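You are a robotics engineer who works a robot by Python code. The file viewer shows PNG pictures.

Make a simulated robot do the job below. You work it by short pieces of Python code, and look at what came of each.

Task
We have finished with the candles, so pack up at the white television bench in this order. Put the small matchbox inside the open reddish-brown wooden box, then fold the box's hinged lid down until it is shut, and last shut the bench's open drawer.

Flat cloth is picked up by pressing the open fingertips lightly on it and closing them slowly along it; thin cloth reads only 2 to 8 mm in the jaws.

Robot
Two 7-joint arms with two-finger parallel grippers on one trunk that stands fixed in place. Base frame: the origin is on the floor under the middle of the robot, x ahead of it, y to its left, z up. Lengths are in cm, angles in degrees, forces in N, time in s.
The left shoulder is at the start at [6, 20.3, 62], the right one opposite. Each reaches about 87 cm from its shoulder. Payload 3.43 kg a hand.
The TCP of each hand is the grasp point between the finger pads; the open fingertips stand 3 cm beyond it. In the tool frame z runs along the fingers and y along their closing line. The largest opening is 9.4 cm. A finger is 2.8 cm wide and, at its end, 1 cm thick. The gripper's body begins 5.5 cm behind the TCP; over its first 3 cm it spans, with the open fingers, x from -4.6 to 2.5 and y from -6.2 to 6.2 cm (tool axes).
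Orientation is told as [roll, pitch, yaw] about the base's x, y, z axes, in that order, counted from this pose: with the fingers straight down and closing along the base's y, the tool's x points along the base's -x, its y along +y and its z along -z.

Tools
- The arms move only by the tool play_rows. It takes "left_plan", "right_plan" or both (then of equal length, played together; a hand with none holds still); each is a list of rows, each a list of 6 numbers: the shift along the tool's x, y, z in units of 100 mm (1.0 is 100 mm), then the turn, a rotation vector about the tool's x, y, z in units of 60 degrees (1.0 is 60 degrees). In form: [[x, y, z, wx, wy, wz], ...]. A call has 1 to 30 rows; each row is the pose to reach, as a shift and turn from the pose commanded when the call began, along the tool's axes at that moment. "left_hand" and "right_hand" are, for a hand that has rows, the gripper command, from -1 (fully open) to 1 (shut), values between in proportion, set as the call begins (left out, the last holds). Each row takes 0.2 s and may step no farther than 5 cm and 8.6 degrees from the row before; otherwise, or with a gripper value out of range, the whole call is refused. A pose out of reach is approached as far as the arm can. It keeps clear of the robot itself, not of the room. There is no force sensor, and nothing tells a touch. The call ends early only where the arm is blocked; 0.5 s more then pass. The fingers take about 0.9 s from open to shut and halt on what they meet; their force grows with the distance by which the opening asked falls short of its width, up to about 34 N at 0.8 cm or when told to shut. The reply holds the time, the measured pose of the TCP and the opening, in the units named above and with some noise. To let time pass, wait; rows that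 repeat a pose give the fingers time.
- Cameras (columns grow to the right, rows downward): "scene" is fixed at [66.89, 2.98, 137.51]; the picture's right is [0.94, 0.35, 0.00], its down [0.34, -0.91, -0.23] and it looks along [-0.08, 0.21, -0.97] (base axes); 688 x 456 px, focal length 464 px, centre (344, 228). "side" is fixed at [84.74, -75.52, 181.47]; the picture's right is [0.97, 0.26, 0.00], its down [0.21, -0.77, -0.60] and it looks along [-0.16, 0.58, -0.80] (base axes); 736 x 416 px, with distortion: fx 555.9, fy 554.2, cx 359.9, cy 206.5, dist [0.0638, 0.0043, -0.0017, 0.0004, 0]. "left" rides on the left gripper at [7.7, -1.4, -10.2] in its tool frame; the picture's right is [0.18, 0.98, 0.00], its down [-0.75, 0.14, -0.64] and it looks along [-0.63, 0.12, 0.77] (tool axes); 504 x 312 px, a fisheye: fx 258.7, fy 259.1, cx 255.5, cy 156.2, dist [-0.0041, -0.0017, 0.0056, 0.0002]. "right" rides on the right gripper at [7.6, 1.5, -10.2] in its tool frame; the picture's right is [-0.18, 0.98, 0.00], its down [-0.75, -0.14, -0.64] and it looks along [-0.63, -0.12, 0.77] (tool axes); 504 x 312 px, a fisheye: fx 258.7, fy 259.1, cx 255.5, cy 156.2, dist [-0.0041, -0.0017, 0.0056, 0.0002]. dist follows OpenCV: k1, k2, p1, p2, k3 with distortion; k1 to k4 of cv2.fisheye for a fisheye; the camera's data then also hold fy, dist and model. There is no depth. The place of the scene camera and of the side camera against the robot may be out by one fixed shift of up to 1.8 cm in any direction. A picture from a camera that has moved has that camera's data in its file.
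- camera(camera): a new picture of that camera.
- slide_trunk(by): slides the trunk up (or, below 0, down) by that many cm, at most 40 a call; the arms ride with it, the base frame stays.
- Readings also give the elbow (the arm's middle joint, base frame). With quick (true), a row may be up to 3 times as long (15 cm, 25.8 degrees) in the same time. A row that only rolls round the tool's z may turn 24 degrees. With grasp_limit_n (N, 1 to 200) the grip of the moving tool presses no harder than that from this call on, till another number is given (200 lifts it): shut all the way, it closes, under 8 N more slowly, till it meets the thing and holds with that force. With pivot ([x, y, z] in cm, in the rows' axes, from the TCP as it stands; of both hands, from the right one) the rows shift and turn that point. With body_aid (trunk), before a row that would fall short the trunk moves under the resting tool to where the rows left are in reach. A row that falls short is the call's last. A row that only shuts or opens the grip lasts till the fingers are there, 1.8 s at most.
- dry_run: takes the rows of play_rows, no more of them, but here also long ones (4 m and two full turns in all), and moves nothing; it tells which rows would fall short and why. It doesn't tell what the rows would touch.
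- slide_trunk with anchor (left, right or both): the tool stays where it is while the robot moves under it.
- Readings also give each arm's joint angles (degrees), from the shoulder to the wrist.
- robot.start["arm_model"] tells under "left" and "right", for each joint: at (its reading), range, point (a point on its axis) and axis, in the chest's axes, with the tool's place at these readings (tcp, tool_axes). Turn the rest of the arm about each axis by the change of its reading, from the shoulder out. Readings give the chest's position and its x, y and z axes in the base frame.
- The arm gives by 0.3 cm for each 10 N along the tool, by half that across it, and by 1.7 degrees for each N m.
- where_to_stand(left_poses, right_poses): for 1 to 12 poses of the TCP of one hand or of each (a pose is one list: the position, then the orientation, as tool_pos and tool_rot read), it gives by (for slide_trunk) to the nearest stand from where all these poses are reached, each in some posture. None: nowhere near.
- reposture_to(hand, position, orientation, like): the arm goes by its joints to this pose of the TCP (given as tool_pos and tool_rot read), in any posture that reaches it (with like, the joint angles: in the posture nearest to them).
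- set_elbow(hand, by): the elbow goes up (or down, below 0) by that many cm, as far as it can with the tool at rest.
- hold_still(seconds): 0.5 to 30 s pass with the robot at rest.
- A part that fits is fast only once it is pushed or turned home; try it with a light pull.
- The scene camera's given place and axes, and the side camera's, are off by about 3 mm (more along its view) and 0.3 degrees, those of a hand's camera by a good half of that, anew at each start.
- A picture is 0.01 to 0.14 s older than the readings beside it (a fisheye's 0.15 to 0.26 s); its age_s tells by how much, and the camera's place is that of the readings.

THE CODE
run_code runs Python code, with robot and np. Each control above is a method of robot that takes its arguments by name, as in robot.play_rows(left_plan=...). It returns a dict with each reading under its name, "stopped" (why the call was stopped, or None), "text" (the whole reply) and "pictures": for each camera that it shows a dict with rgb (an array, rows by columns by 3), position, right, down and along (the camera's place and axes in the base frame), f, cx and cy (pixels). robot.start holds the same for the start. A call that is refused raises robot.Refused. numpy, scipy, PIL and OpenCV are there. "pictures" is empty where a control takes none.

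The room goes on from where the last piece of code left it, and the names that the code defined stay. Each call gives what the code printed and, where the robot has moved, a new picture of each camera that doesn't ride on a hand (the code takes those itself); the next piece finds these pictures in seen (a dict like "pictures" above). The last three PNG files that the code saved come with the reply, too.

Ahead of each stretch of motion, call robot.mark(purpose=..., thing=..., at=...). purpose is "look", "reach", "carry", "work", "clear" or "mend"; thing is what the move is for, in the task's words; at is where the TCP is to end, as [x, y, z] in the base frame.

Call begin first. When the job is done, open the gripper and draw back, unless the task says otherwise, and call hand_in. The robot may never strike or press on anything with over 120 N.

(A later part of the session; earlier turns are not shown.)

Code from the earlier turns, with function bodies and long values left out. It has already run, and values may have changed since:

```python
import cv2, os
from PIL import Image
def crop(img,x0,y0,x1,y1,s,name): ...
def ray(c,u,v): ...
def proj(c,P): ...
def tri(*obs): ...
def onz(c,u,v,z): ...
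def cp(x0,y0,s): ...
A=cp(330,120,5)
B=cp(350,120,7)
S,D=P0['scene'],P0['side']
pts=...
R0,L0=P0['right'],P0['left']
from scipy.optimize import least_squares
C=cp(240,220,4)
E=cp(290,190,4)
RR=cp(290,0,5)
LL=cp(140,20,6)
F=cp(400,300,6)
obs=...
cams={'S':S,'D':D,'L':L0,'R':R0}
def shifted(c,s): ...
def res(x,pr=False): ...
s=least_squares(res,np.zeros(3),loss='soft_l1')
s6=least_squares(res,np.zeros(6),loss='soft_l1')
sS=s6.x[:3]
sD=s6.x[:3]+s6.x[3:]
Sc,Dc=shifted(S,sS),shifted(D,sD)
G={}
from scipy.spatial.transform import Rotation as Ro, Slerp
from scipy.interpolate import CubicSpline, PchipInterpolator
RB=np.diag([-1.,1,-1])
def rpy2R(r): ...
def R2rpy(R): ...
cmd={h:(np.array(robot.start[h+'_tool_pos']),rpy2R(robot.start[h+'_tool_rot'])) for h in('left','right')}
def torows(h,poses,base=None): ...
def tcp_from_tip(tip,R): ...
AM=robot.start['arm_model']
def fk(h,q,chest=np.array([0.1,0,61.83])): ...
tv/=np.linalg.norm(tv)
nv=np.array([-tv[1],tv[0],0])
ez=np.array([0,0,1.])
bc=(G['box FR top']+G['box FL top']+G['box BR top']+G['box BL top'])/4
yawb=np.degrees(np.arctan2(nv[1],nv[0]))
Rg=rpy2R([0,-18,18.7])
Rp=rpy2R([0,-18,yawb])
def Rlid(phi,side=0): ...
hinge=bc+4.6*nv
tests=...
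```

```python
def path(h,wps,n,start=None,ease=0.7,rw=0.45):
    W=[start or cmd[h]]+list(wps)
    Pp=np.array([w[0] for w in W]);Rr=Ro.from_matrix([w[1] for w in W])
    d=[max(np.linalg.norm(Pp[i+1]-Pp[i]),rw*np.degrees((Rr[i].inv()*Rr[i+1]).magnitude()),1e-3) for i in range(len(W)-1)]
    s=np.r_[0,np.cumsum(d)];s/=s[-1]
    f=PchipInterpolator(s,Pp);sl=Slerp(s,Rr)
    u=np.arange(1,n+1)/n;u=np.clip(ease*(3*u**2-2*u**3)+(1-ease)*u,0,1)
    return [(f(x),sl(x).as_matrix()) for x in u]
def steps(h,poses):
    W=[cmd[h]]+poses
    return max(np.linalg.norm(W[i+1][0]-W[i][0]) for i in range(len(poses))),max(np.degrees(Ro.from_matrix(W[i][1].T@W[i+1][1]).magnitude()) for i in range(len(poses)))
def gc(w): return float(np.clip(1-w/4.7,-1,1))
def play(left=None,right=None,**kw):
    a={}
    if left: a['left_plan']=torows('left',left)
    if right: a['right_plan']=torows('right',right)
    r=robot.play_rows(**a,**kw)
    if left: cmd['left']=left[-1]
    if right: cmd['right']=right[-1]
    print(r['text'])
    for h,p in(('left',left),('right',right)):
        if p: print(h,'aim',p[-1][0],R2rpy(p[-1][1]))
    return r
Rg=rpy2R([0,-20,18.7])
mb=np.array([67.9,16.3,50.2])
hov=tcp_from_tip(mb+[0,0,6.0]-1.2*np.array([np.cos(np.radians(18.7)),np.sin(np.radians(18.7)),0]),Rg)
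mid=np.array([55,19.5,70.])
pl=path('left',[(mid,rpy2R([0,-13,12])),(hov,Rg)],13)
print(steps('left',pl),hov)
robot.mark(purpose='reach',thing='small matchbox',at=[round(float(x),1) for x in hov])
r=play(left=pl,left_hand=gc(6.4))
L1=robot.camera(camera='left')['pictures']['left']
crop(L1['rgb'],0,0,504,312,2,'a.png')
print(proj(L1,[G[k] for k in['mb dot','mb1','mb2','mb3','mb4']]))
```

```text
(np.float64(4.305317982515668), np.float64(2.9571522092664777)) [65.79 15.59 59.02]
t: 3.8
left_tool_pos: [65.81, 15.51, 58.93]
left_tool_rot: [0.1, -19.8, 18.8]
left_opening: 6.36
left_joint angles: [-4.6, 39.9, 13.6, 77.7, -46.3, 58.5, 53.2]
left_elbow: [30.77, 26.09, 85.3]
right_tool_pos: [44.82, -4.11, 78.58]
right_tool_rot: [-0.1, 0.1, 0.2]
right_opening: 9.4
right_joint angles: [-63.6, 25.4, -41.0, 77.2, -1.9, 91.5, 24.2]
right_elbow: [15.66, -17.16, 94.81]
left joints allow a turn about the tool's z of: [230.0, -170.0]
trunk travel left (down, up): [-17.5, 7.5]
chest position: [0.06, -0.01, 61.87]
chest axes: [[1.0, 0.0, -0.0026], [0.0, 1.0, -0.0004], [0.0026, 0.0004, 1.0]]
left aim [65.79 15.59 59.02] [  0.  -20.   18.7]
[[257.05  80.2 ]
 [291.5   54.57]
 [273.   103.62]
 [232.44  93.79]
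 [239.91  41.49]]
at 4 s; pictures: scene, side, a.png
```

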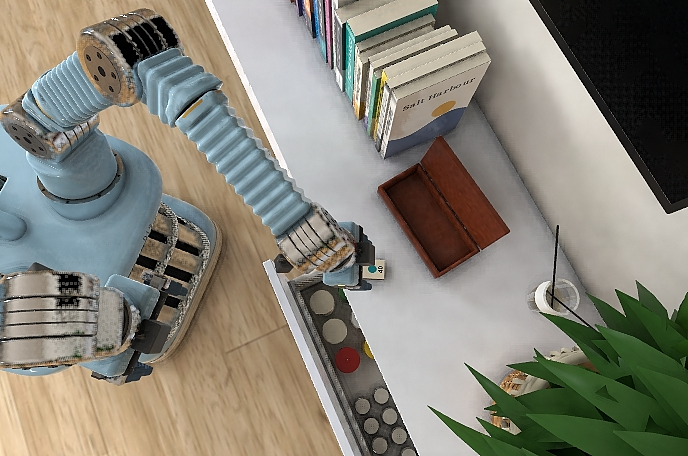

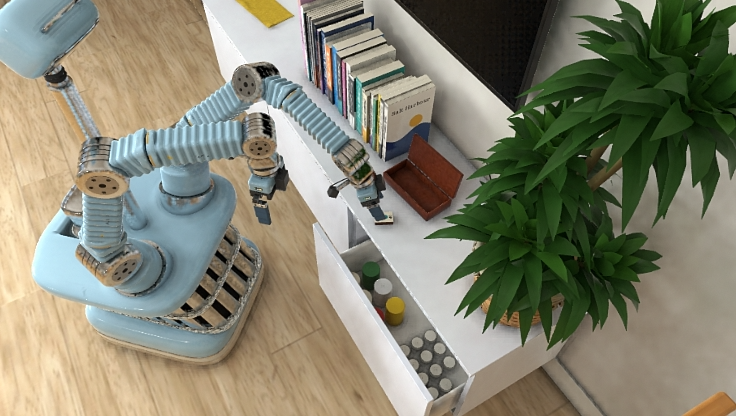

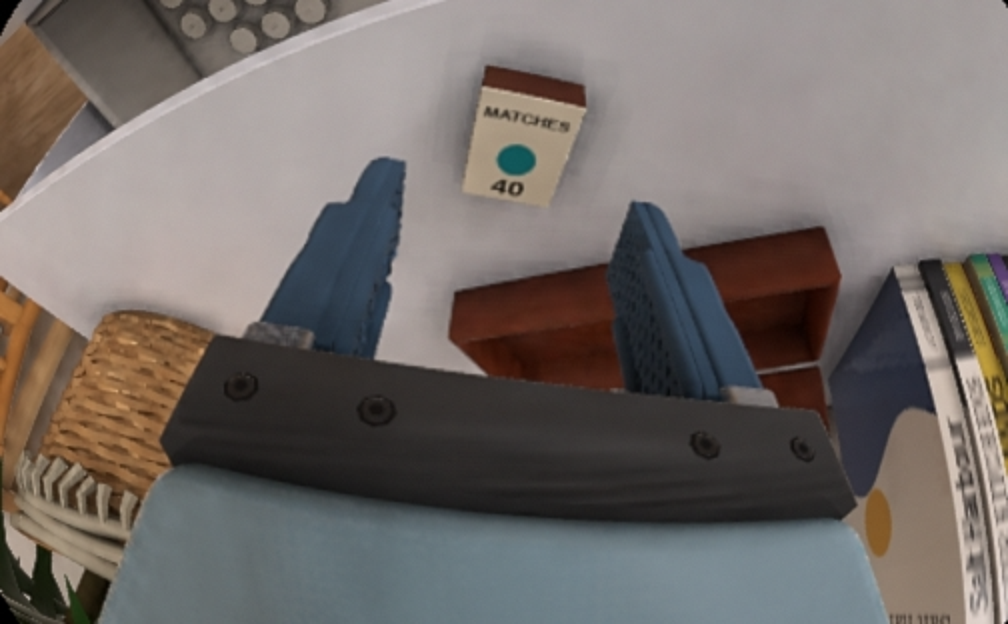

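```python
H=cp(0,0,2)
for k,uv in {'mb dot':(516,160),'mb1':(586,108),'mb2':(549,207),'mb3':(462,192),'mb4':(482,86),'box FR bot':(455,292),'book':(893,268)}.items():
    a,b=pts[k];print(k,tri((Sc,*A(*a)),(Dc,*B(*b)),(L1,*H(*uv))),onz(L1,*H(*uv),51.55 if k[:2]=='mb' else 50.2))
print('FL bot',tri((Sc,*obs['FL bot']['S']),(Dc,*obs['FL bot']['D']),(L1,*H(824,226))))
print('FL top',tri((Sc,*A(246,334)),(Dc,*B(240,368)),(L1,*H(841,276))))
print('FR top',tri((Sc,*A(541,777)),(Dc,*B(541,662)),(L1,*H(449,338))))
print('mb bottom',onz(L1,*H(486,66),50.2),onz(L1,*H(585,85),50.2))
def overlay(c,P,name,box,s):
    x0,y0,x1,y1=box
    im=cv2.resize(c['rgb'][y0:y1,x0:x1],None,fx=s,fy=s,interpolation=cv2.INTER_CUBIC)
    for u,v in proj(c,P): cv2.circle(im,(int(round((u-x0+.5)*s-.5)),int(round((v-y0+.5)*s-.5))),3,(255,255,0),-1)
    Image.fromarray(im).save(name)
def tipcorners(r,h='left'):
    p=np.array(r[h+'_tool_pos']);R=rpy2R(r[h+'_tool_rot']);w=r[h+'_opening']/2
    return [p+R@np.array([x,y,3]) for x in(-1.4,1.4) for y in(-w-1,-w,w,w+1)]
overlay(L1,tipcorners(r),'a.png',(150,20,430,200),4)
```

```text
mb dot (array([68.21, 16.4 , 51.59]), [0.04, 0.03, 0.02]) [68.23 16.43 51.55]
mb1 (array([64.8 , 17.22, 51.53]), [0.05, 0.04, 0.03]) [64.77 17.24 51.55]
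mb2 (array([69.93, 18.89, 51.44]), [0.06, 0.04, 0.05]) [69.81 18.87 51.55]
mb3 (array([70.92, 15.43, 51.51]), [0.06, 0.07, 0.04]) [70.94 15.41 51.55]
mb4 (array([65.87, 13.75, 51.43]), [0.04, 0.07, 0.07]) [65.82 13.79 51.55]
box FR bot (array([79.95, 18.98, 50.33]), [0.1, 0.02, 0.12]) [80.12 18.92 50.2 ]
book (array([63.04, 38.17, 50.43]), [0.04, 0.08, 0.06]) [63.1  38.64 50.2 ]
FL bot (array([63.98, 31.36, 50.3 ]), [0.06, 0.09, 0.06])
FL top (array([64.14, 31.46, 53.1 ]), [0.08, 0.2, 0.21])
FR top (array([79.82, 19.03, 53.35]), [0.18, 0.01, 0.18])
mb bottom [65.86 13.81 50.2 ] [64.71 17.22 50.2 ]
at 4 s; pictures: a.png
```

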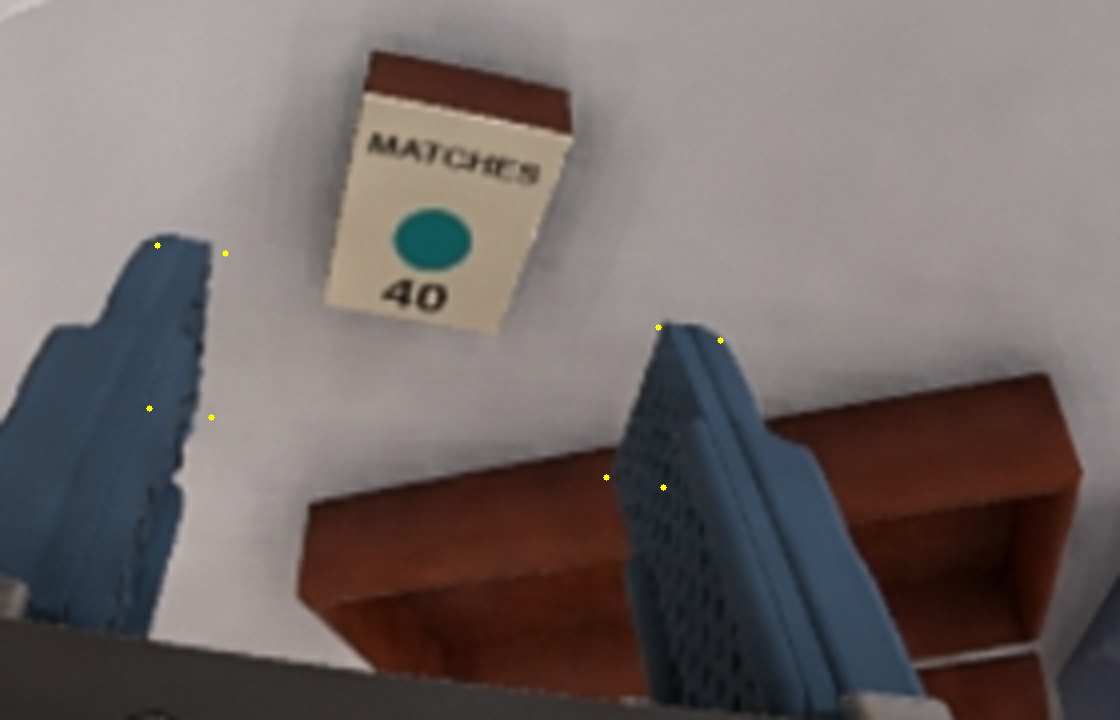

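```python
Rg=rpy2R([0,-20,18.2]);ug=np.array([np.cos(np.radians(18.2)),np.sin(np.radians(18.2)),0])
mb=np.array([67.87,16.34,50.25])
gp=tcp_from_tip(mb+0.35*ug+[0,0,0.76],Rg)
robot.mark(purpose='reach',thing='small matchbox',at=[round(float(x),1) for x in gp])
r=play(left=path('left',[(gp,Rg)],5,ease=1))
r=play(left=[(gp,Rg)],left_hand=1,grasp_limit_n=12)
L2=robot.camera(camera='left')['pictures']['left']
crop(L2['rgb'],0,0,504,312,2,'a.png')
```

```text
t: 5.1
left_tool_pos: [67.2, 16.25, 53.94]
left_tool_rot: [-0.1, -19.7, 18.4]
left_opening: 6.36
left_joint angles: [-2.2, 44.6, 13.4, 77.7, -49.3, 53.7, 54.4]
left_elbow: [32.67, 25.68, 83.06]
right_tool_pos: [44.81, -4.11, 78.58]
right_tool_rot: [-0.1, 0.1, 0.2]
right_opening: 9.4
right_joint angles: [-63.6, 25.4, -41.0, 77.1, -1.9, 91.6, 24.2]
right_elbow: [15.66, -17.16, 94.81]
left joints allow a turn about the tool's z of: [230.0, -170.0]
trunk travel left (down, up): [-17.5, 7.5]
chest position: [0.2, 0.14, 61.84]
chest axes: [[1.0, 0.0, -0.0027], [0.0, 1.0, -0.0004], [0.0027, 0.0004, 1.0]]
left aim [67.23 16.13 53.83] [  0.  -20.   18.2]
t: 7.8
left_tool_pos: [67.2, 16.23, 53.96]
left_tool_rot: [0.0, -20.0, 18.5]
left_opening: 3.5
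left_joint angles: [-2.4, 44.4, 13.1, 78.1, -49.6, 53.3, 54.8]
left_elbow: [32.59, 26.13, 83.11]
right_tool_pos: [44.81, -4.12, 78.58]
right_tool_rot: [-0.1, 0.1, 0.2]
right_opening: 9.4
right_joint angles: [-63.5, 25.5, -41.0, 77.1, -1.9, 91.6, 24.2]
right_elbow: [15.66, -17.16, 94.81]
left joints allow a turn about the tool's z of: [230.0, -170.0]
trunk travel left (down, up): [-17.5, 7.5]
chest position: [0.19, 0.13, 61.84]
chest axes: [[1.0, 0.0, -0.0025], [0.0, 1.0, -0.0004], [0.0025, 0.0004, 1.0]]
left aim [67.23 16.13 53.83] [  0.  -20.   18.2]
at 8 s; pictures: scene, side, a.png
```

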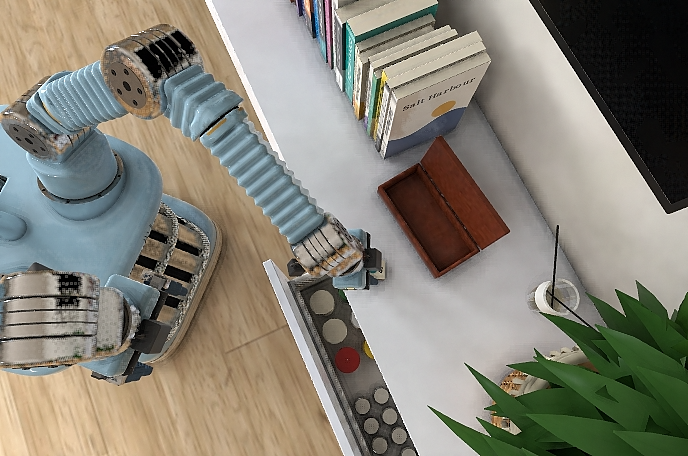

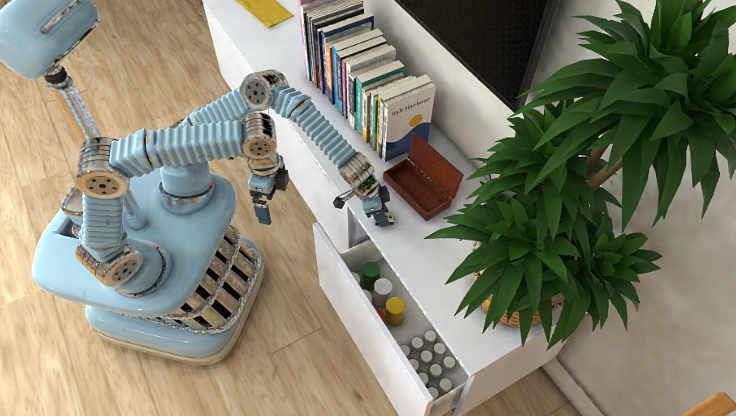

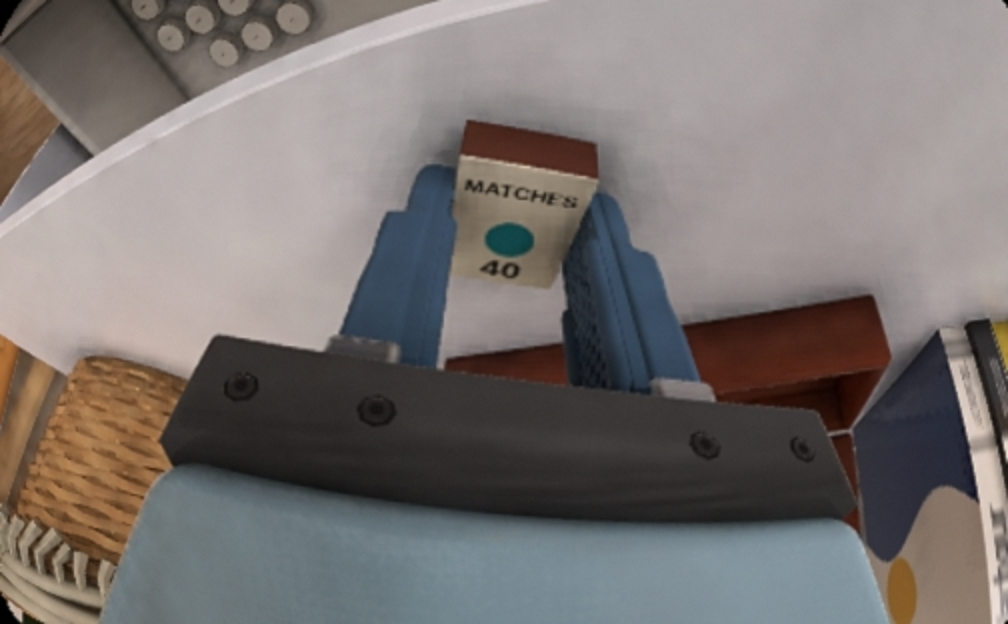

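```python
print('floor corner',tri((Sc,*A(434,262)),(Dc,*B(392,322))))
pm=np.array(r['left_tool_pos']);Rm=rpy2R(r['left_tool_rot'])
mbc=np.mean([onz(L2,*H(*uv),51.5) for uv in[(598,178),(553,288),(449,275),(461,154)]],0);print(mbc)
mb_t=Rm.T@(np.r_[mbc[:2],50.25]-pm);print(mb_t)
Rp=rpy2R([0,-20,yawb])
tgt=np.r_[(bc-1.5*tv)[:2],55.0]
ph=tgt-Rp@mb_t
w1=(gp+[0.1,0.6,3.8],rpy2R([0,-20,20]))
w2=(0.5*(gp+ph)*[1,1,0]+[0,0,60.2],rpy2R([0,-20,37]))
pl=path('left',[w1,w2,(ph,Rp)],11,rw=0.3)
print(steps('left',pl),ph,np.linalg.norm(ph-20.5*Rp[:,2]-[6,20.3,62]))
robot.mark(purpose='carry',thing='small matchbox into the wooden box',at=[round(float(x),1) for x in ph-[0,0,4.1]])
r=play(left=pl)
L3=robot.camera(camera='left')['pictures']['left']
crop(L3['rgb'],0,0,504,312,2,'a.png')
```

```text
floor corner (array([69.89, 37.45, 51.02]), [0.05, 0.05])
[67.88 16.33 51.5 ]
[ 0.63 -0.12  3.72]
(np.float64(2.6101877322225806), np.float64(5.362456320183853)) [73.11 29.37 58.71] 64.94368737914118
t: 10.5
left_tool_pos: [72.75, 29.3, 58.78]
left_tool_rot: [0.1, -19.9, 52.6]
left_opening: 3.51
left_joint angles: [-0.3, 56.0, 5.5, 39.7, -42.1, 75.8, 61.0]
left_elbow: [36.46, 25.39, 77.14]
right_tool_pos: [44.81, -4.1, 78.59]
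right_tool_rot: [-0.1, 0.1, 0.2]
right_opening: 9.4
right_joint angles: [-63.6, 25.4, -41.0, 77.1, -2.0, 91.6, 24.2]
right_elbow: [15.66, -17.16, 94.81]
left joints allow a turn about the tool's z of: [240.0, -120.0]
trunk travel left (down, up): [-17.5, 7.5]
chest position: [0.21, 0.14, 61.84]
chest axes: [[1.0, 0.0, -0.0029], [0.0, 1.0, -0.0006], [0.0029, 0.0006, 1.0]]
left aim [73.11 29.37 58.71] [  0.   -20.    52.63]
at 11 s; pictures: scene, side, a.png
```

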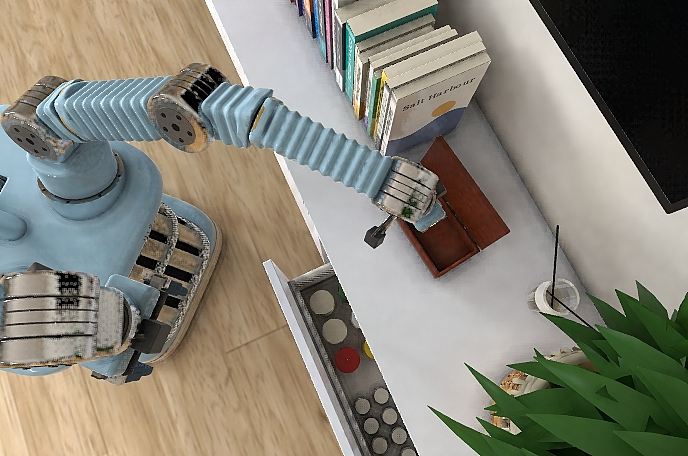

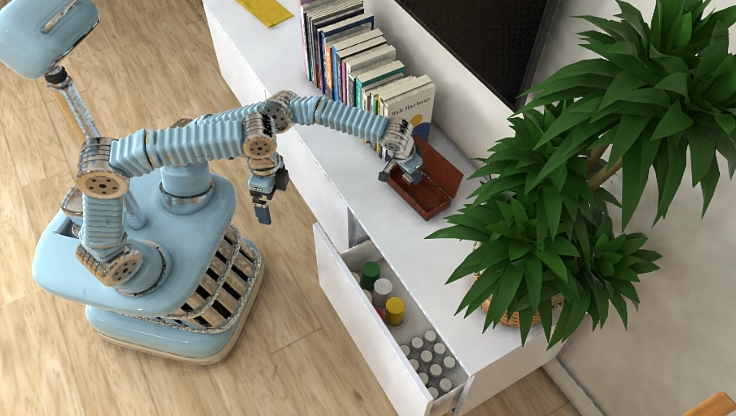

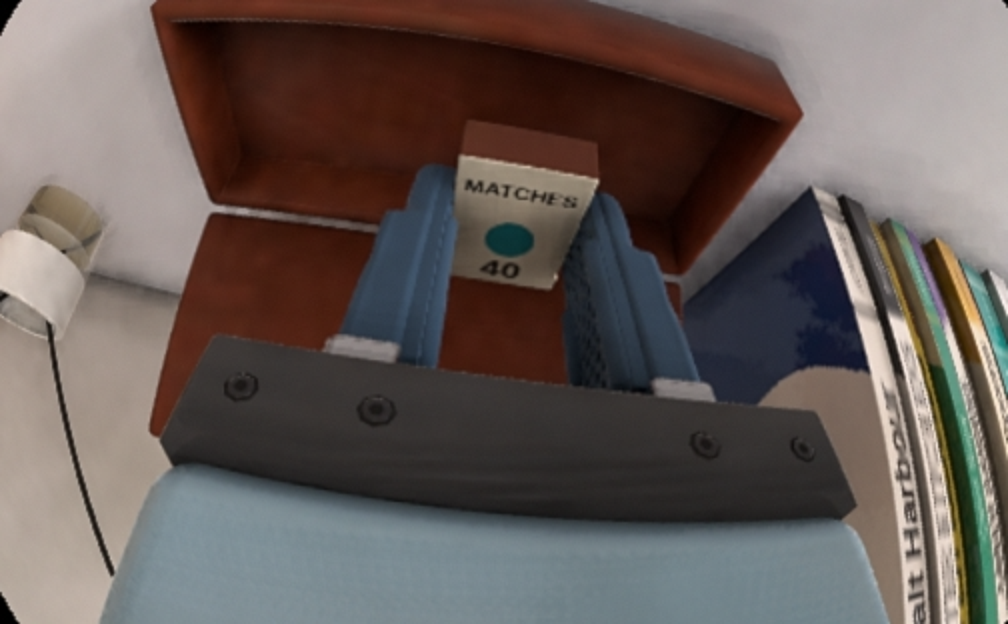

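```python
def loc(p): p=np.array(p)-bc*[1,1,0];return np.array([p@tv,p@nv,p[2]])
for k,uv in {'box FR top':(152,10),'box FL top':(802,114),'box BR top':(212,200),'box BL top':(683,273),'lid R':(151,434),'book':(812,186)}.items():
    a,b=pts[k];p,e=tri((Sc,*A(*a)),(Dc,*B(*b)),(L3,*H(*uv)));print(k,p,loc(p),e,loc(onz(L3,*H(*uv),53.1)))
print('inner FR',loc(onz(L3,*H(166,20),53.1)),loc(onz(Sc,*A(551,758),53.1)),'inner BR',loc(onz(Sc,*A(730,650),53.1)))
print('floor BR',tri((Sc,*A(706,655)),(L3,*H(240,158))))
print('lid low R',[ (loc(x[0]),x[1]) for x in [tri((Sc,*A(760,649)),(Dc,*B(722,550)),(L3,*H(210,214))),tri((Sc,*A(451,208)),(Dc,*B(405,262)),(L3,*H(680,283)))]])
print('lid L',loc(G['lid L']), loc(tri((Sc,*A(533,90)),(Dc,*B(447,100)))[0]),loc(tri((Sc,*A(555,77)),(Dc,*B(466,92)))[0]))
print('mb bottom centre',loc(np.array(r['left_tool_pos'])+rpy2R(r['left_tool_rot'])@mb_t))
im=np.clip((L3['rgb']/255.)**0.6*255*1.2,0,255).astype(np.uint8)
crop(im,60,0,420,230,3,'a.png')
im=np.clip((S['rgb']/255.)**0.6*255*1.2,0,255).astype(np.uint8)
crop(im,400,125,520,260,8,'b.png')
im=np.clip((D['rgb']/255.)**0.6*255*1.2,0,255).astype(np.uint8)
crop(im,395,125,475,215,11,'c.png')
```

```text
box FR top [79.8  19.13 53.24] [ 9.91 -4.75 53.24] [0.09, 0.03, 0.07] [10.06 -4.74 53.1 ]
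box FL top [64.14 31.31 53.2 ] [-9.93 -4.58 53.2 ] [0.04, 0.2, 0.18] [-10.16  -4.63  53.1 ]
box BR top [85.55 26.27 53.14] [10.14  4.41 53.14] [0.03, 0.12, 0.12] [10.16  4.29 53.1 ]
box BL top [69.64 38.61 53.05] [-9.99  4.56 53.05] [0.01, 0.11, 0.11] [-10.08   4.54  53.1 ]
lid R [87.31 28.31 62.56] [10.31  7.1  62.56] [0.33, 0.07, 0.27] [42.29 60.11 53.1 ]
book [63.01 38.2  50.32] [-15.     0.21  50.32] [0.01, 0.09, 0.08] [-12.44  -1.97  53.1 ]
inner FR [ 9.61 -4.34 53.1 ] [ 9.47 -3.94 53.1 ] inner BR [ 9.68  3.92 53.1 ]
floor BR (array([84.48, 26.13, 51.21]), [0.05, 0.05])
lid low R [(array([10.27,  4.81, 53.45]), [0.06, 0.06, 0.0]), (array([-9.98,  4.88, 53.42]), [0.07, 0.11, 0.06])]
lid L [-9.97  7.06 62.48] [-9.86  6.39 62.64] [-9.9   7.44 62.42]
mb bottom centre [-1.75 -0.28 55.07]
at 11 s; pictures: a.png, b.png, c.png
```

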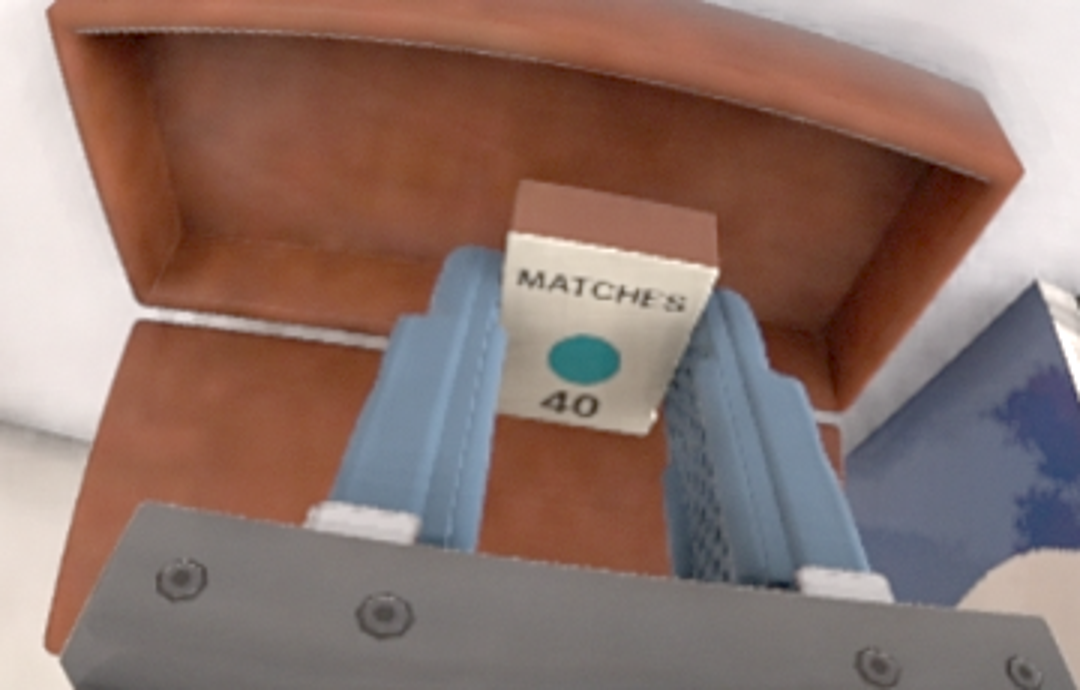

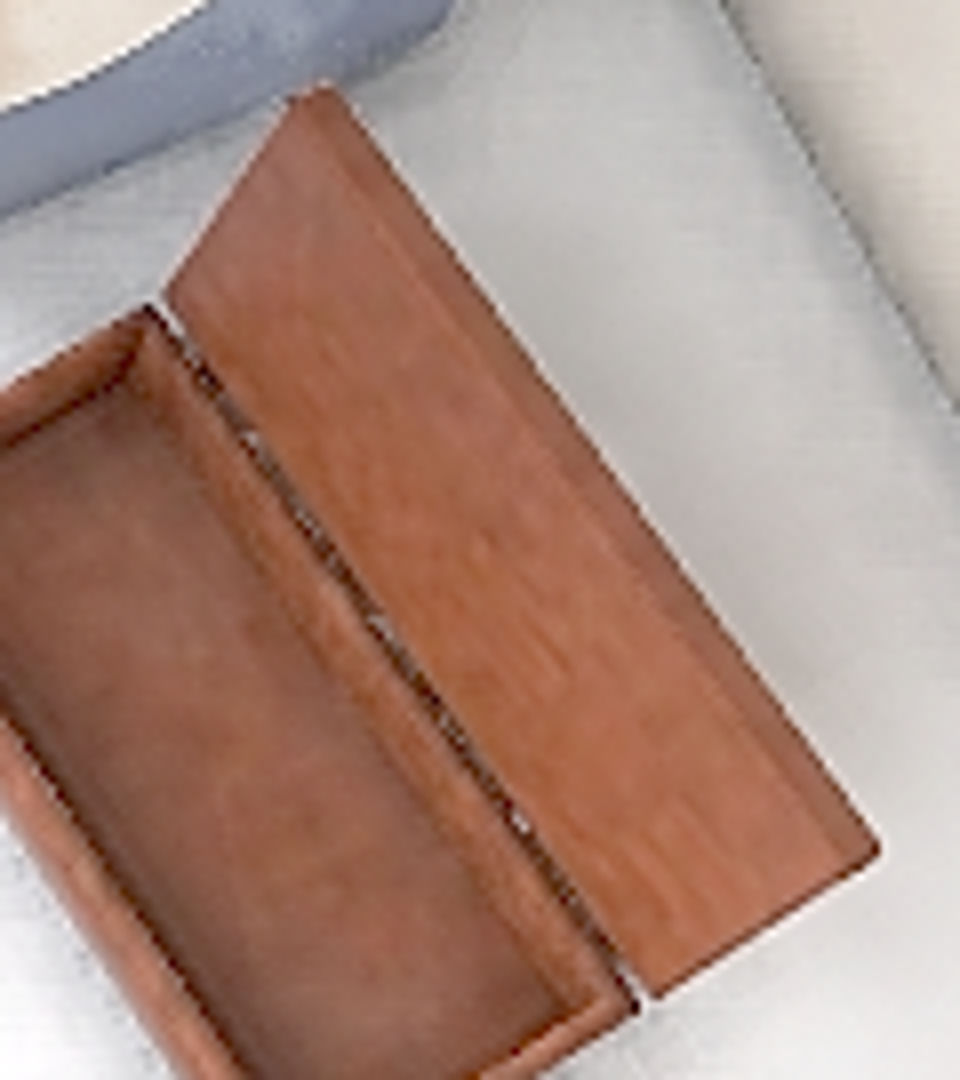

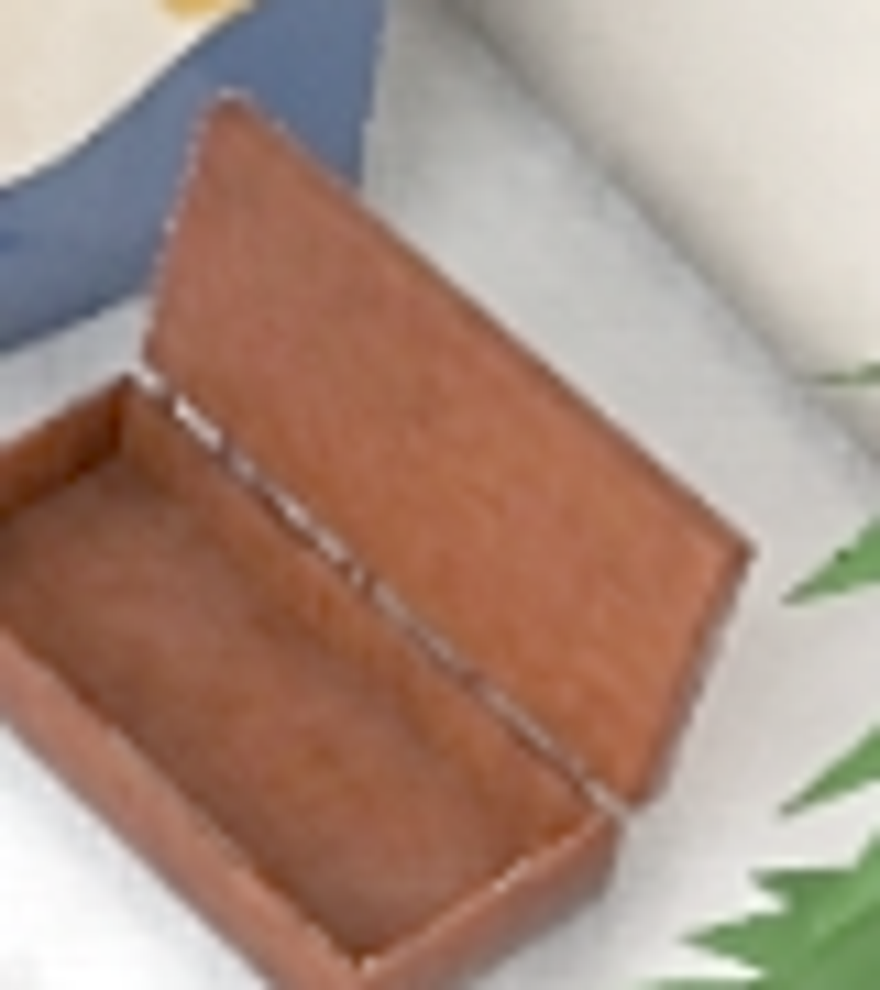

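```python
pp=ph+[0,0,-4.1]
robot.mark(purpose='carry',thing='small matchbox into the wooden box',at=[round(float(x),1) for x in pp])
r=play(left=path('left',[(pp,Rp)],5,ease=1))
print('mb bottom centre',loc(np.array(r['left_tool_pos'])+rpy2R(r['left_tool_rot'])@mb_t))
L4=robot.camera(camera='left')['pictures']['left']
def br(im): return np.clip((im/255.)**0.6*255*1.15,0,255).astype(np.uint8)
crop(br(L4['rgb']),0,0,504,312,2,'a.png')
```

```text
t: 12.0
left_tool_pos: [73.06, 29.26, 54.68]
left_tool_rot: [0.1, -20.0, 52.5]
left_opening: 3.51
left_joint angles: [0.6, 57.3, 4.5, 44.2, -42.4, 70.5, 63.7]
left_elbow: [36.94, 25.71, 76.47]
right_tool_pos: [44.82, -4.1, 78.58]
right_tool_rot: [-0.1, 0.1, 0.2]
right_opening: 9.4
right_joint angles: [-63.6, 25.4, -41.0, 77.1, -2.0, 91.6, 24.2]
right_elbow: [15.66, -17.16, 94.81]
left joints allow a turn about the tool's z of: [240.0, -110.0]
trunk travel left (down, up): [-17.5, 7.5]
chest position: [0.21, 0.15, 61.84]
chest axes: [[1.0, 0.0, -0.003], [0.0, 1.0, -0.0006], [0.003, 0.0006, 1.0]]
left aim [73.11 29.37 54.61] [  0.   -20.    52.63]
mb bottom centre [-1.48 -0.11 50.97]
at 12 s; pictures: scene, side, a.png
```

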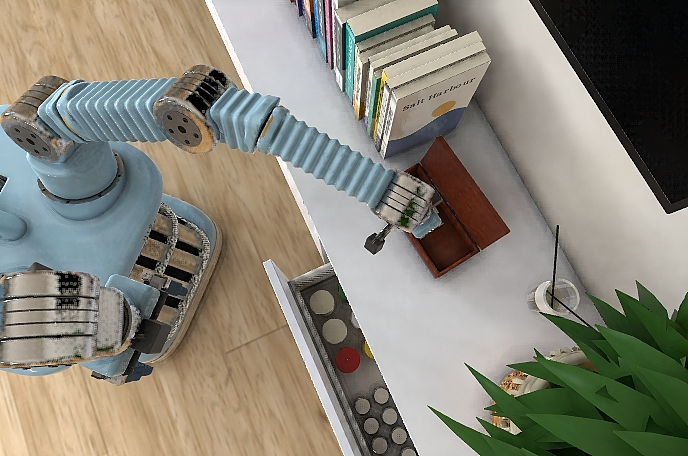

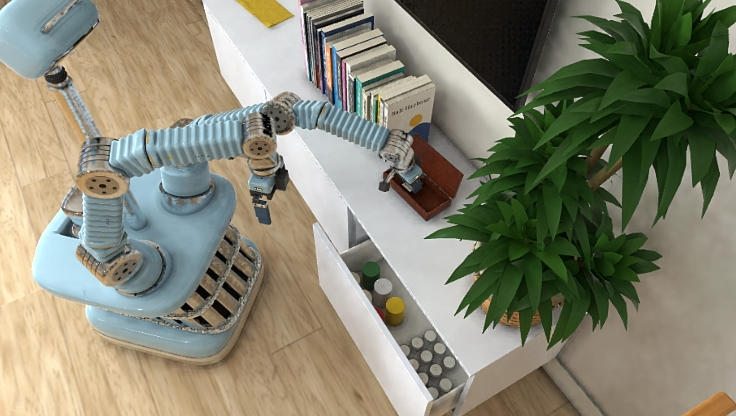

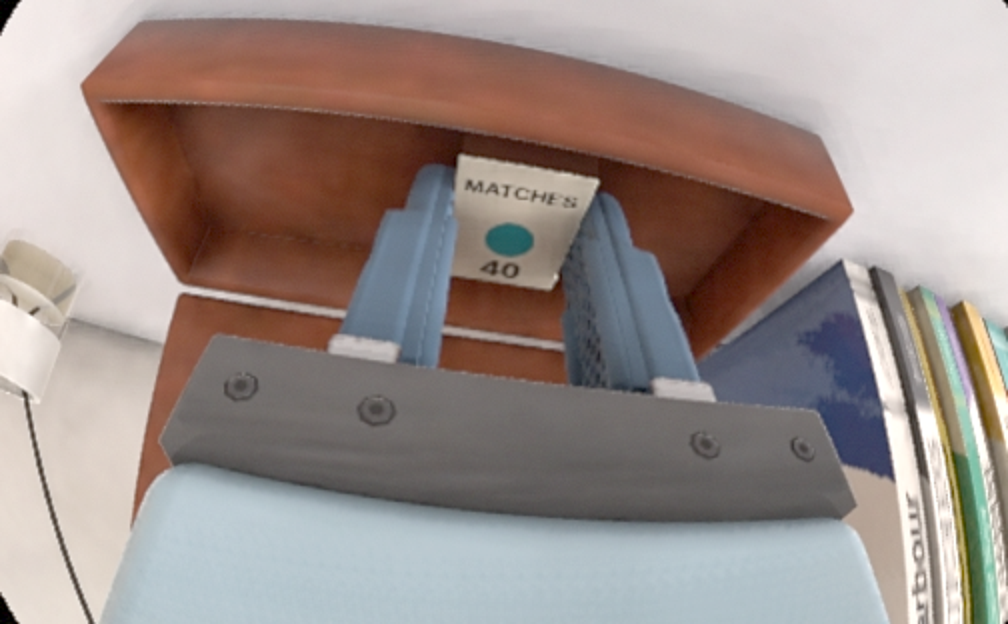

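```python
def W3(t,n,z): return bc*[1,1,0]+t*tv+n*nv+z*ez
HN,HZ=4.65,53.3
wl=5.0
def pose_near(s,z,phi,t=-4.0,side=3):
    # pose with the near fingertip's inner corner at (s,z) from the hinge
    R=Rlid(phi,side);a=np.radians(phi)
    tip=W3(t,HN+s+wl/2*np.cos(a),HZ+z+wl/2*np.sin(a))
    return (tcp_from_tip(tip,R),R)
def grip_pts(w):
    f=[[x,sg*(w/2+y),z] for x in(-1.4,0,1.4) for sg in(-1,1) for z in np.arange(-5.5,3.01,.25) for y in(0,1.0 if z>1.3 else 1.8)]
    b=[[x,y,z] for x in np.linspace(-4.6,2.5,6) for y in np.linspace(-6.2,6.2,9) for z in(-5.5,-7,-8.5)]
    b+=[[5*np.cos(a),5*np.sin(a),z] for a in np.arange(0,6.28,.4) for z in np.arange(-25,-8.5,1.5)]
    b+=[[7.7+x,-1.4+y,-10.2+z] for x in(-2.5,2.5) for y in(-2.5,2.5) for z in(-3,1.5)]
    return np.array(f),np.array(b)
def boxd(Q,lo,hi): return np.linalg.norm(np.maximum(np.maximum(lo-Q,Q-hi),0),axis=1).min()
def clear(p,R,w=wl,th=100):
    f,b=grip_pts(w);out=[]
    for X in(f,b):
        Pw=p+X@R.T-bc*[1,1,0];Q=np.stack([Pw@tv,Pw@nv,Pw[:,2]],1)
        a=np.radians(th);s=Q[:,1]-HN;z=Q[:,2]-HZ
        Ql=np.stack([Q[:,0],-s*np.cos(a)+z*np.sin(a),s*np.sin(a)+z*np.cos(a)],1)
        out+=[boxd(Ql,np.array([-10,0,0.1]),np.array([10,9.45,1.2])),min(boxd(Q,np.array([-10,-4.7,50]),np.array([10,-4,53.2])),boxd(Q,np.array([-10,3.9,50]),np.array([10,4.6,53.2]))),boxd(Q,np.array([-60,-1.5,50]),np.array([-14.3,16,76]))]
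    return np.r_[out,np.linalg.norm(p-20.5*R[:,2]-[6.2,20.45,62])]
PH=36;a=np.radians(PH);yv=np.array([np.cos(a),np.sin(a)]);zv=np.array([np.sin(a),-np.cos(a)])
edge=np.array([2.8,9.1])
ins=pose_near(*(edge+(0.7-wl)*yv+1.6*zv),PH)
pre=pose_near(*(edge+(0.7-wl)*yv-1.2*zv),PH)
sl=Slerp([0,1],Ro.from_matrix([Rp,pre[1]]))
def at(t,n,z,u): R=sl(u).as_matrix();return (tcp_from_tip(W3(t,n,z),R),R)
print(loc(pp+3*Rp[:,2]),loc(pre[0]+3*pre[1][:,2]))
wps=[at(-1.8,-0.2,54.6,0.03),at(-2.8,-0.2,58,0.3),at(-3.7,1.5,61.5,0.72),pre,ins]
pl=path('left',wps,20,rw=0.3,ease=0.55)
print(steps('left',pl))
for p,R in pl: print(loc(p+3*R[:,2]),clear(p,R))
print(robot.dry_run(left_plan=torows('left',pl))['text'])
```

```text
[-1.62  0.35 51.79] [-4.    5.29 62.31]
(np.float64(1.2016117601106042), np.float64(6.8001078773088315))
[-1.65  0.15 52.74] [ 3.25  2.28  8.31  4.65  6.64  6.36 63.82]
[-1.71 -0.08 53.86] [ 3.55  2.4   8.2   5.    7.72  6.19 63.79]
[-1.84 -0.23 54.84] [ 3.78  2.48  8.    5.32  8.61  5.84 63.65]
[-2.05 -0.32 55.7 ] [ 3.81  2.59  7.65  5.64  9.24  5.15 63.24]
[-2.32 -0.37 56.49] [ 3.78  2.86  7.29  6.1   9.81  4.43 62.76]
[-2.6  -0.35 57.22] [ 3.67  3.23  6.99  6.63 10.32  3.85 62.29]
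[-2.79 -0.22 57.93] [ 3.46  3.68  6.84  7.19 10.77  3.48 61.93]
[-2.88 -0.01 58.66] [ 3.19  4.22  6.85  7.8  11.22  3.42 61.7 ]
[-2.99  0.24 59.4 ] [ 2.93  4.8   6.92  8.4  11.66  3.6  61.5 ]
[-3.13  0.52 60.1 ] [ 2.66  5.38  7.02  8.94 12.06  3.96 61.33]
[-3.3   0.83 60.72] [ 2.38  5.93  7.14  9.38 12.38  4.42 61.17]
[-3.51  1.19 61.22] [ 2.08  6.41  7.27  9.7  12.59  4.66 61.02]
[-3.75  1.59 61.56] [ 1.86  6.81  7.39  9.86 12.65  4.8  60.89]
[-3.89  2.29 61.84] [ 1.57  7.31  7.58  9.8  12.6   4.81 61.05]
[-3.95  3.2  62.06] [ 1.3   7.69  7.85  9.53 12.52  4.77 61.45]
[-3.96  4.17 62.22] [ 1.08  7.42  8.16  9.17 12.46  4.67 61.95]
[-3.99  5.04 62.3 ] [ 1.25  7.2   8.39  8.8  12.22  4.65 62.41]
[-4.01  5.77 61.99] [ 1.07  6.74  8.45  8.16 11.82  4.63 62.75]
[-4.01  6.41 60.98] [ 0.81  5.67  8.45  6.96 10.82  4.56 62.87]
[-4.    6.93 60.05] [ 0.68  4.73  8.46  5.89  9.93  4.51 62.95]
every row is in reach
at 12 s; pictures: scene, side
```

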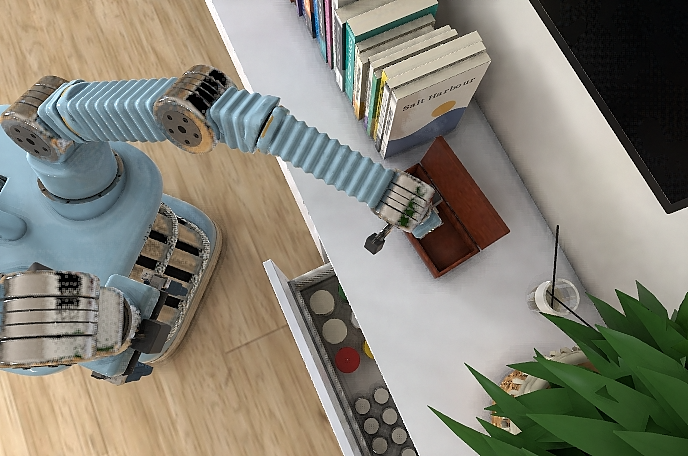

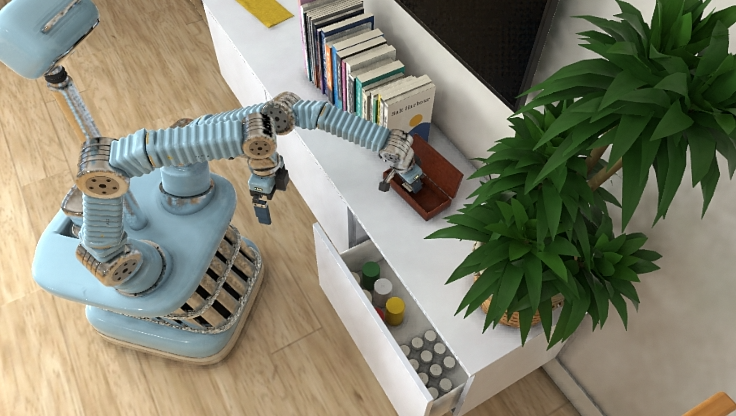

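```python
TT=-3.0
pre=pose_near(*(edge+(0.7-wl)*yv-1.3*zv),PH,t=TT)
sl=Slerp([0,1],Ro.from_matrix([Rp,pre[1]]))
wps=[at(-1.7,-0.2,54.6,0.03),at(-2.1,-0.2,58,0.3),at(-2.7,1.5,61.6,0.72),pre]
pl=path('left',wps,17,rw=0.3,ease=0.55)
print(steps('left',pl));cl=np.array([clear(p,R) for p,R in pl]);print(cl.min(0),cl.max(0))
robot.mark(purpose='clear',thing='small matchbox',at=[round(float(x),1) for x in pp])
r=play(left=[(pp,Rp)],left_hand=gc(wl))
if abs(r['left_opening']-wl)<0.4:
    robot.mark(purpose='reach',thing="box's hinged lid",at=[round(float(x),1) for x in pre[0]])
    r=play(left=pl)
L5=robot.camera(camera='left')['pictures']['left']
crop(br(L5['rgb']),0,0,504,312,2,'a.png')
```

```text
(np.float64(1.250717529810974), np.float64(7.310624309648554))
[ 1.18  2.28  7.51  4.69  6.74  4.12 61.66] [ 3.77  7.82  9.46  9.94 12.74  6.37 63.83]
t: 12.6
left_tool_pos: [73.04, 29.26, 54.67]
left_tool_rot: [0.2, -19.8, 52.7]
left_opening: 5.01
left_joint angles: [0.7, 57.3, 4.5, 44.2, -42.4, 70.5, 63.6]
left_elbow: [36.94, 25.71, 76.47]
right_tool_pos: [44.82, -4.1, 78.58]
right_tool_rot: [-0.1, 0.1, 0.2]
right_opening: 9.4
right_joint angles: [-63.6, 25.4, -41.0, 77.1, -1.9, 91.6, 24.2]
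right_elbow: [15.66, -17.16, 94.81]
left joints allow a turn about the tool's z of: [240.0, -110.0]
trunk travel left (down, up): [-17.5, 7.5]
chest position: [0.21, 0.15, 61.84]
chest axes: [[1.0, 0.0, -0.003], [0.0, 1.0, -0.0006], [0.003, 0.0006, 1.0]]
left aim [73.11 29.37 54.61] [ -0.   -20.    52.63]
t: 16.5
left_tool_pos: [74.21, 33.53, 64.92]
left_tool_rot: [-36.0, 2.4, 141.1]
left_opening: 5.01
left_joint angles: [-7.9, 48.7, -12.7, 48.5, -41.0, 61.1, 152.3]
left_elbow: [34.21, 24.52, 81.96]
right_tool_pos: [44.81, -4.1, 78.59]
right_tool_rot: [-0.1, 0.1, 0.2]
right_opening: 9.4
right_joint angles: [-63.6, 25.4, -41.0, 77.0, -1.9, 91.7, 24.2]
right_elbow: [15.46, -17.37, 94.76]
left joints allow a turn about the tool's z of: [330.0, -20.0]
trunk travel left (down, up): [-17.5, 7.5]
chest position: [0.2, 0.15, 61.8]
chest axes: [[1.0, 0.0, -0.0028], [0.0, 1.0, -0.0006], [0.0028, 0.0006, 1.0]]
left aim [74.4  33.6  64.82] [-36.04   2.43 140.87]
at 16 s; pictures: scene, side, a.png
```

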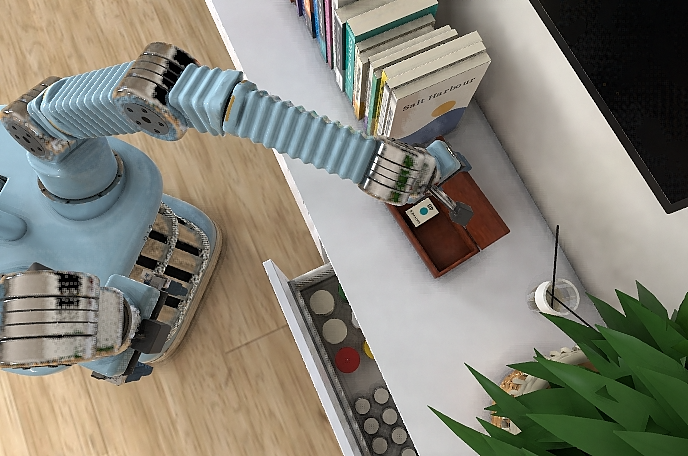

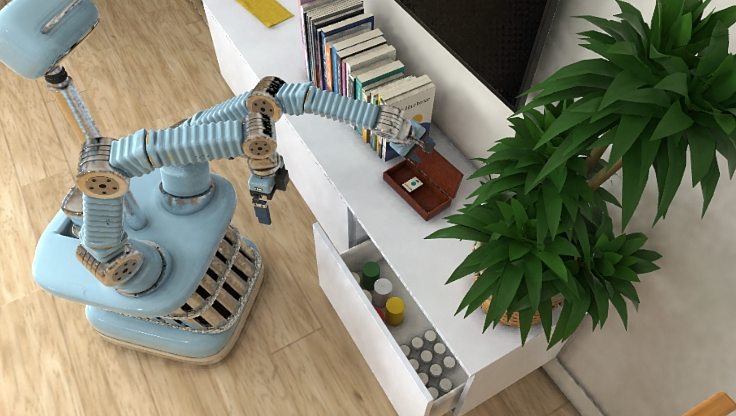

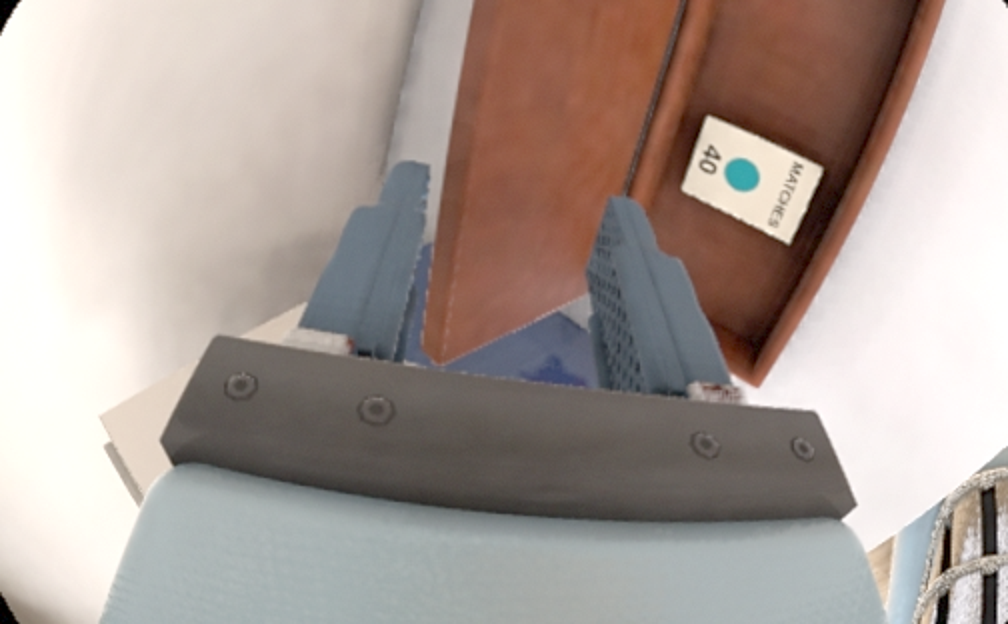

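```python
Pl=[W3(t,n,z) for t in np.arange(-10,10.1,1) for n,z in[(7.45,62.4),(6.4,62.6),(4.85,53.45),(-4.7,53.2)]]
overlay(L5,Pl+tipcorners(r),'a.png',(160,0,490,210),4)
BB=cp(400,125,8);CC=cp(395,125,11)
for o in[((Sc,*BB(330,82)),(L5,*H(421,345))),((Sc,*BB(289,99)),(L5,*H(441,366)))]:
    p,e=tri(*o);print(loc(p),e)
print('mb dot',loc(tri((L5,*H(742,174)),(shifted(seen['scene'],sS),423.5,211.3),(shifted(seen['side'],sD),412.3,184.3))[0]))
print([loc(p) for p in tipcorners(r)])
def lid_limits(s,z,phi):
    a=np.radians(phi);y=np.array([np.cos(a),np.sin(a)]);zz=np.array([np.sin(a),-np.cos(a)]);n0=np.array([s,z])
    us=np.arange(0,8,.05)[:,None]
    near=np.vstack([n0-us*zz,n0-y-us*zz,n0-np.linspace(0,1,11)[:,None]*y]);far=np.vstack([n0+wl*y-us*zz,n0+wl*y+np.linspace(0,1,11)[:,None]*y])
    def hit(X,th):
        a=np.radians(th);rr=-X[:,0]*np.cos(a)+X[:,1]*np.sin(a);tt=X[:,0]*np.sin(a)+X[:,1]*np.cos(a)
        return np.any((rr>0)&(rr<9.42)&(tt>0.05)&(tt<1.15))
    ths=np.arange(-5,125,.5)
    n_=[t for t in ths if hit(near,t)];f_=[t for t in ths if hit(far,t)]
    return (max(n_) if n_ else None),(min(f_) if f_ else None),np.hypot(*(n0+wl*y)).round(2),np.hypot(s,z).round(2)
ni=edge+(0.7-wl)*yv+1.7*zv
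arc=[(*ni,36),(-1.0,5.2,36),(-2.5,5.25,36),(-4.0,5.0,36),(-5.5,4.4,36),(-6.9,3.5,36),(-7.9,2.5,36),(-8.6,1.6,36),(-9.3,1.15,36),(-10.2,0.9,35),(-11.2,0.2,31),(-11.8,-0.5,27),(-11.9,-1.1,25)]
for w in arc: print(np.array(w),lid_limits(*w),clear(*pose_near(*w,t=TT))[[1,2,4,5,6]])
```

```text
[-9.94  7.84 62.09] [0.25, 0.25]
[-10.09   6.7   62.25] [0.16, 0.16]
mb dot [-1.77  0.47 51.28]
[array([-4.53,  7.93, 64.49]), array([-4.53,  7.12, 63.91]), array([-4.51,  3.07, 60.97]), array([-4.51,  2.26, 60.38]), array([-1.73,  7.86, 64.61]), array([-1.73,  7.05, 64.02]), array([-1.72,  2.99, 61.08]), array([-1.71,  2.18, 60.5 ])]
[ 0.32  5.2  36.  ] (np.float64(92.5), np.float64(109.0), np.float64(9.23), np.float64(5.21)) [ 4.65  9.46  9.86  5.5  63.68]
[-1.   5.2 36. ] (np.float64(78.5), np.float64(97.0), np.float64(8.69), np.float64(5.3)) [ 4.76  9.46  9.8   5.64 62.82]
[-2.5   5.25 36.  ] (np.float64(64.0), np.float64(87.0), np.float64(8.33), np.float64(5.81)) [ 5.33  9.46  9.9   5.85 61.89]
[-4.  5. 36.] (np.float64(51.5), np.float64(77.0), np.float64(7.94), np.float64(6.4)) [ 5.83  9.46  9.92  6.1  60.89]
[-5.5  4.4 36. ] (np.float64(42.0), np.float64(66.5), np.float64(7.48), np.float64(7.04)) [ 4.53  9.46  9.84  6.1  59.82]
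[-6.9  3.5 36. ] (np.float64(31.5), np.float64(56.0), np.float64(7.04), np.float64(7.74)) [ 3.11  9.46  9.73  6.11 58.75]
[-7.9  2.5 36. ] (np.float64(22.0), np.float64(45.0), np.float64(6.67), np.float64(8.29)) [ 1.95  9.53  9.51  6.2  57.92]
[-8.6  1.6 36. ] (np.float64(13.5), np.float64(35.0), np.float64(6.43), np.float64(8.75)) [ 1.05  9.59  9.2   6.27 57.3 ]
[-9.3   1.15 36.  ] (np.float64(6.5), np.float64(28.0), np.float64(6.66), np.float64(9.37)) [ 0.94  9.65  9.23  6.33 56.8 ]
[-10.2   0.9  35. ] (None, np.float64(22.5), np.float64(7.17), np.float64(10.24)) [ 1.24  9.72  9.58  6.48 56.49]
[-11.2   0.2  31. ] (None, np.float64(13.0), np.float64(7.45), np.float64(11.2)) [ 1.83  9.77  9.47  6.53 56.76]
[-11.8  -0.5  27. ] (None, np.float64(5.0), np.float64(7.56), np.float64(11.81)) [ 2.25  9.79  9.    6.47 57.27]
[-11.9  -1.1  25. ] (None, np.float64(-1.0), np.float64(7.44), np.float64(11.95)) [ 1.68  9.77  8.42  6.41 57.59]
at 16 s; pictures: a.png
```

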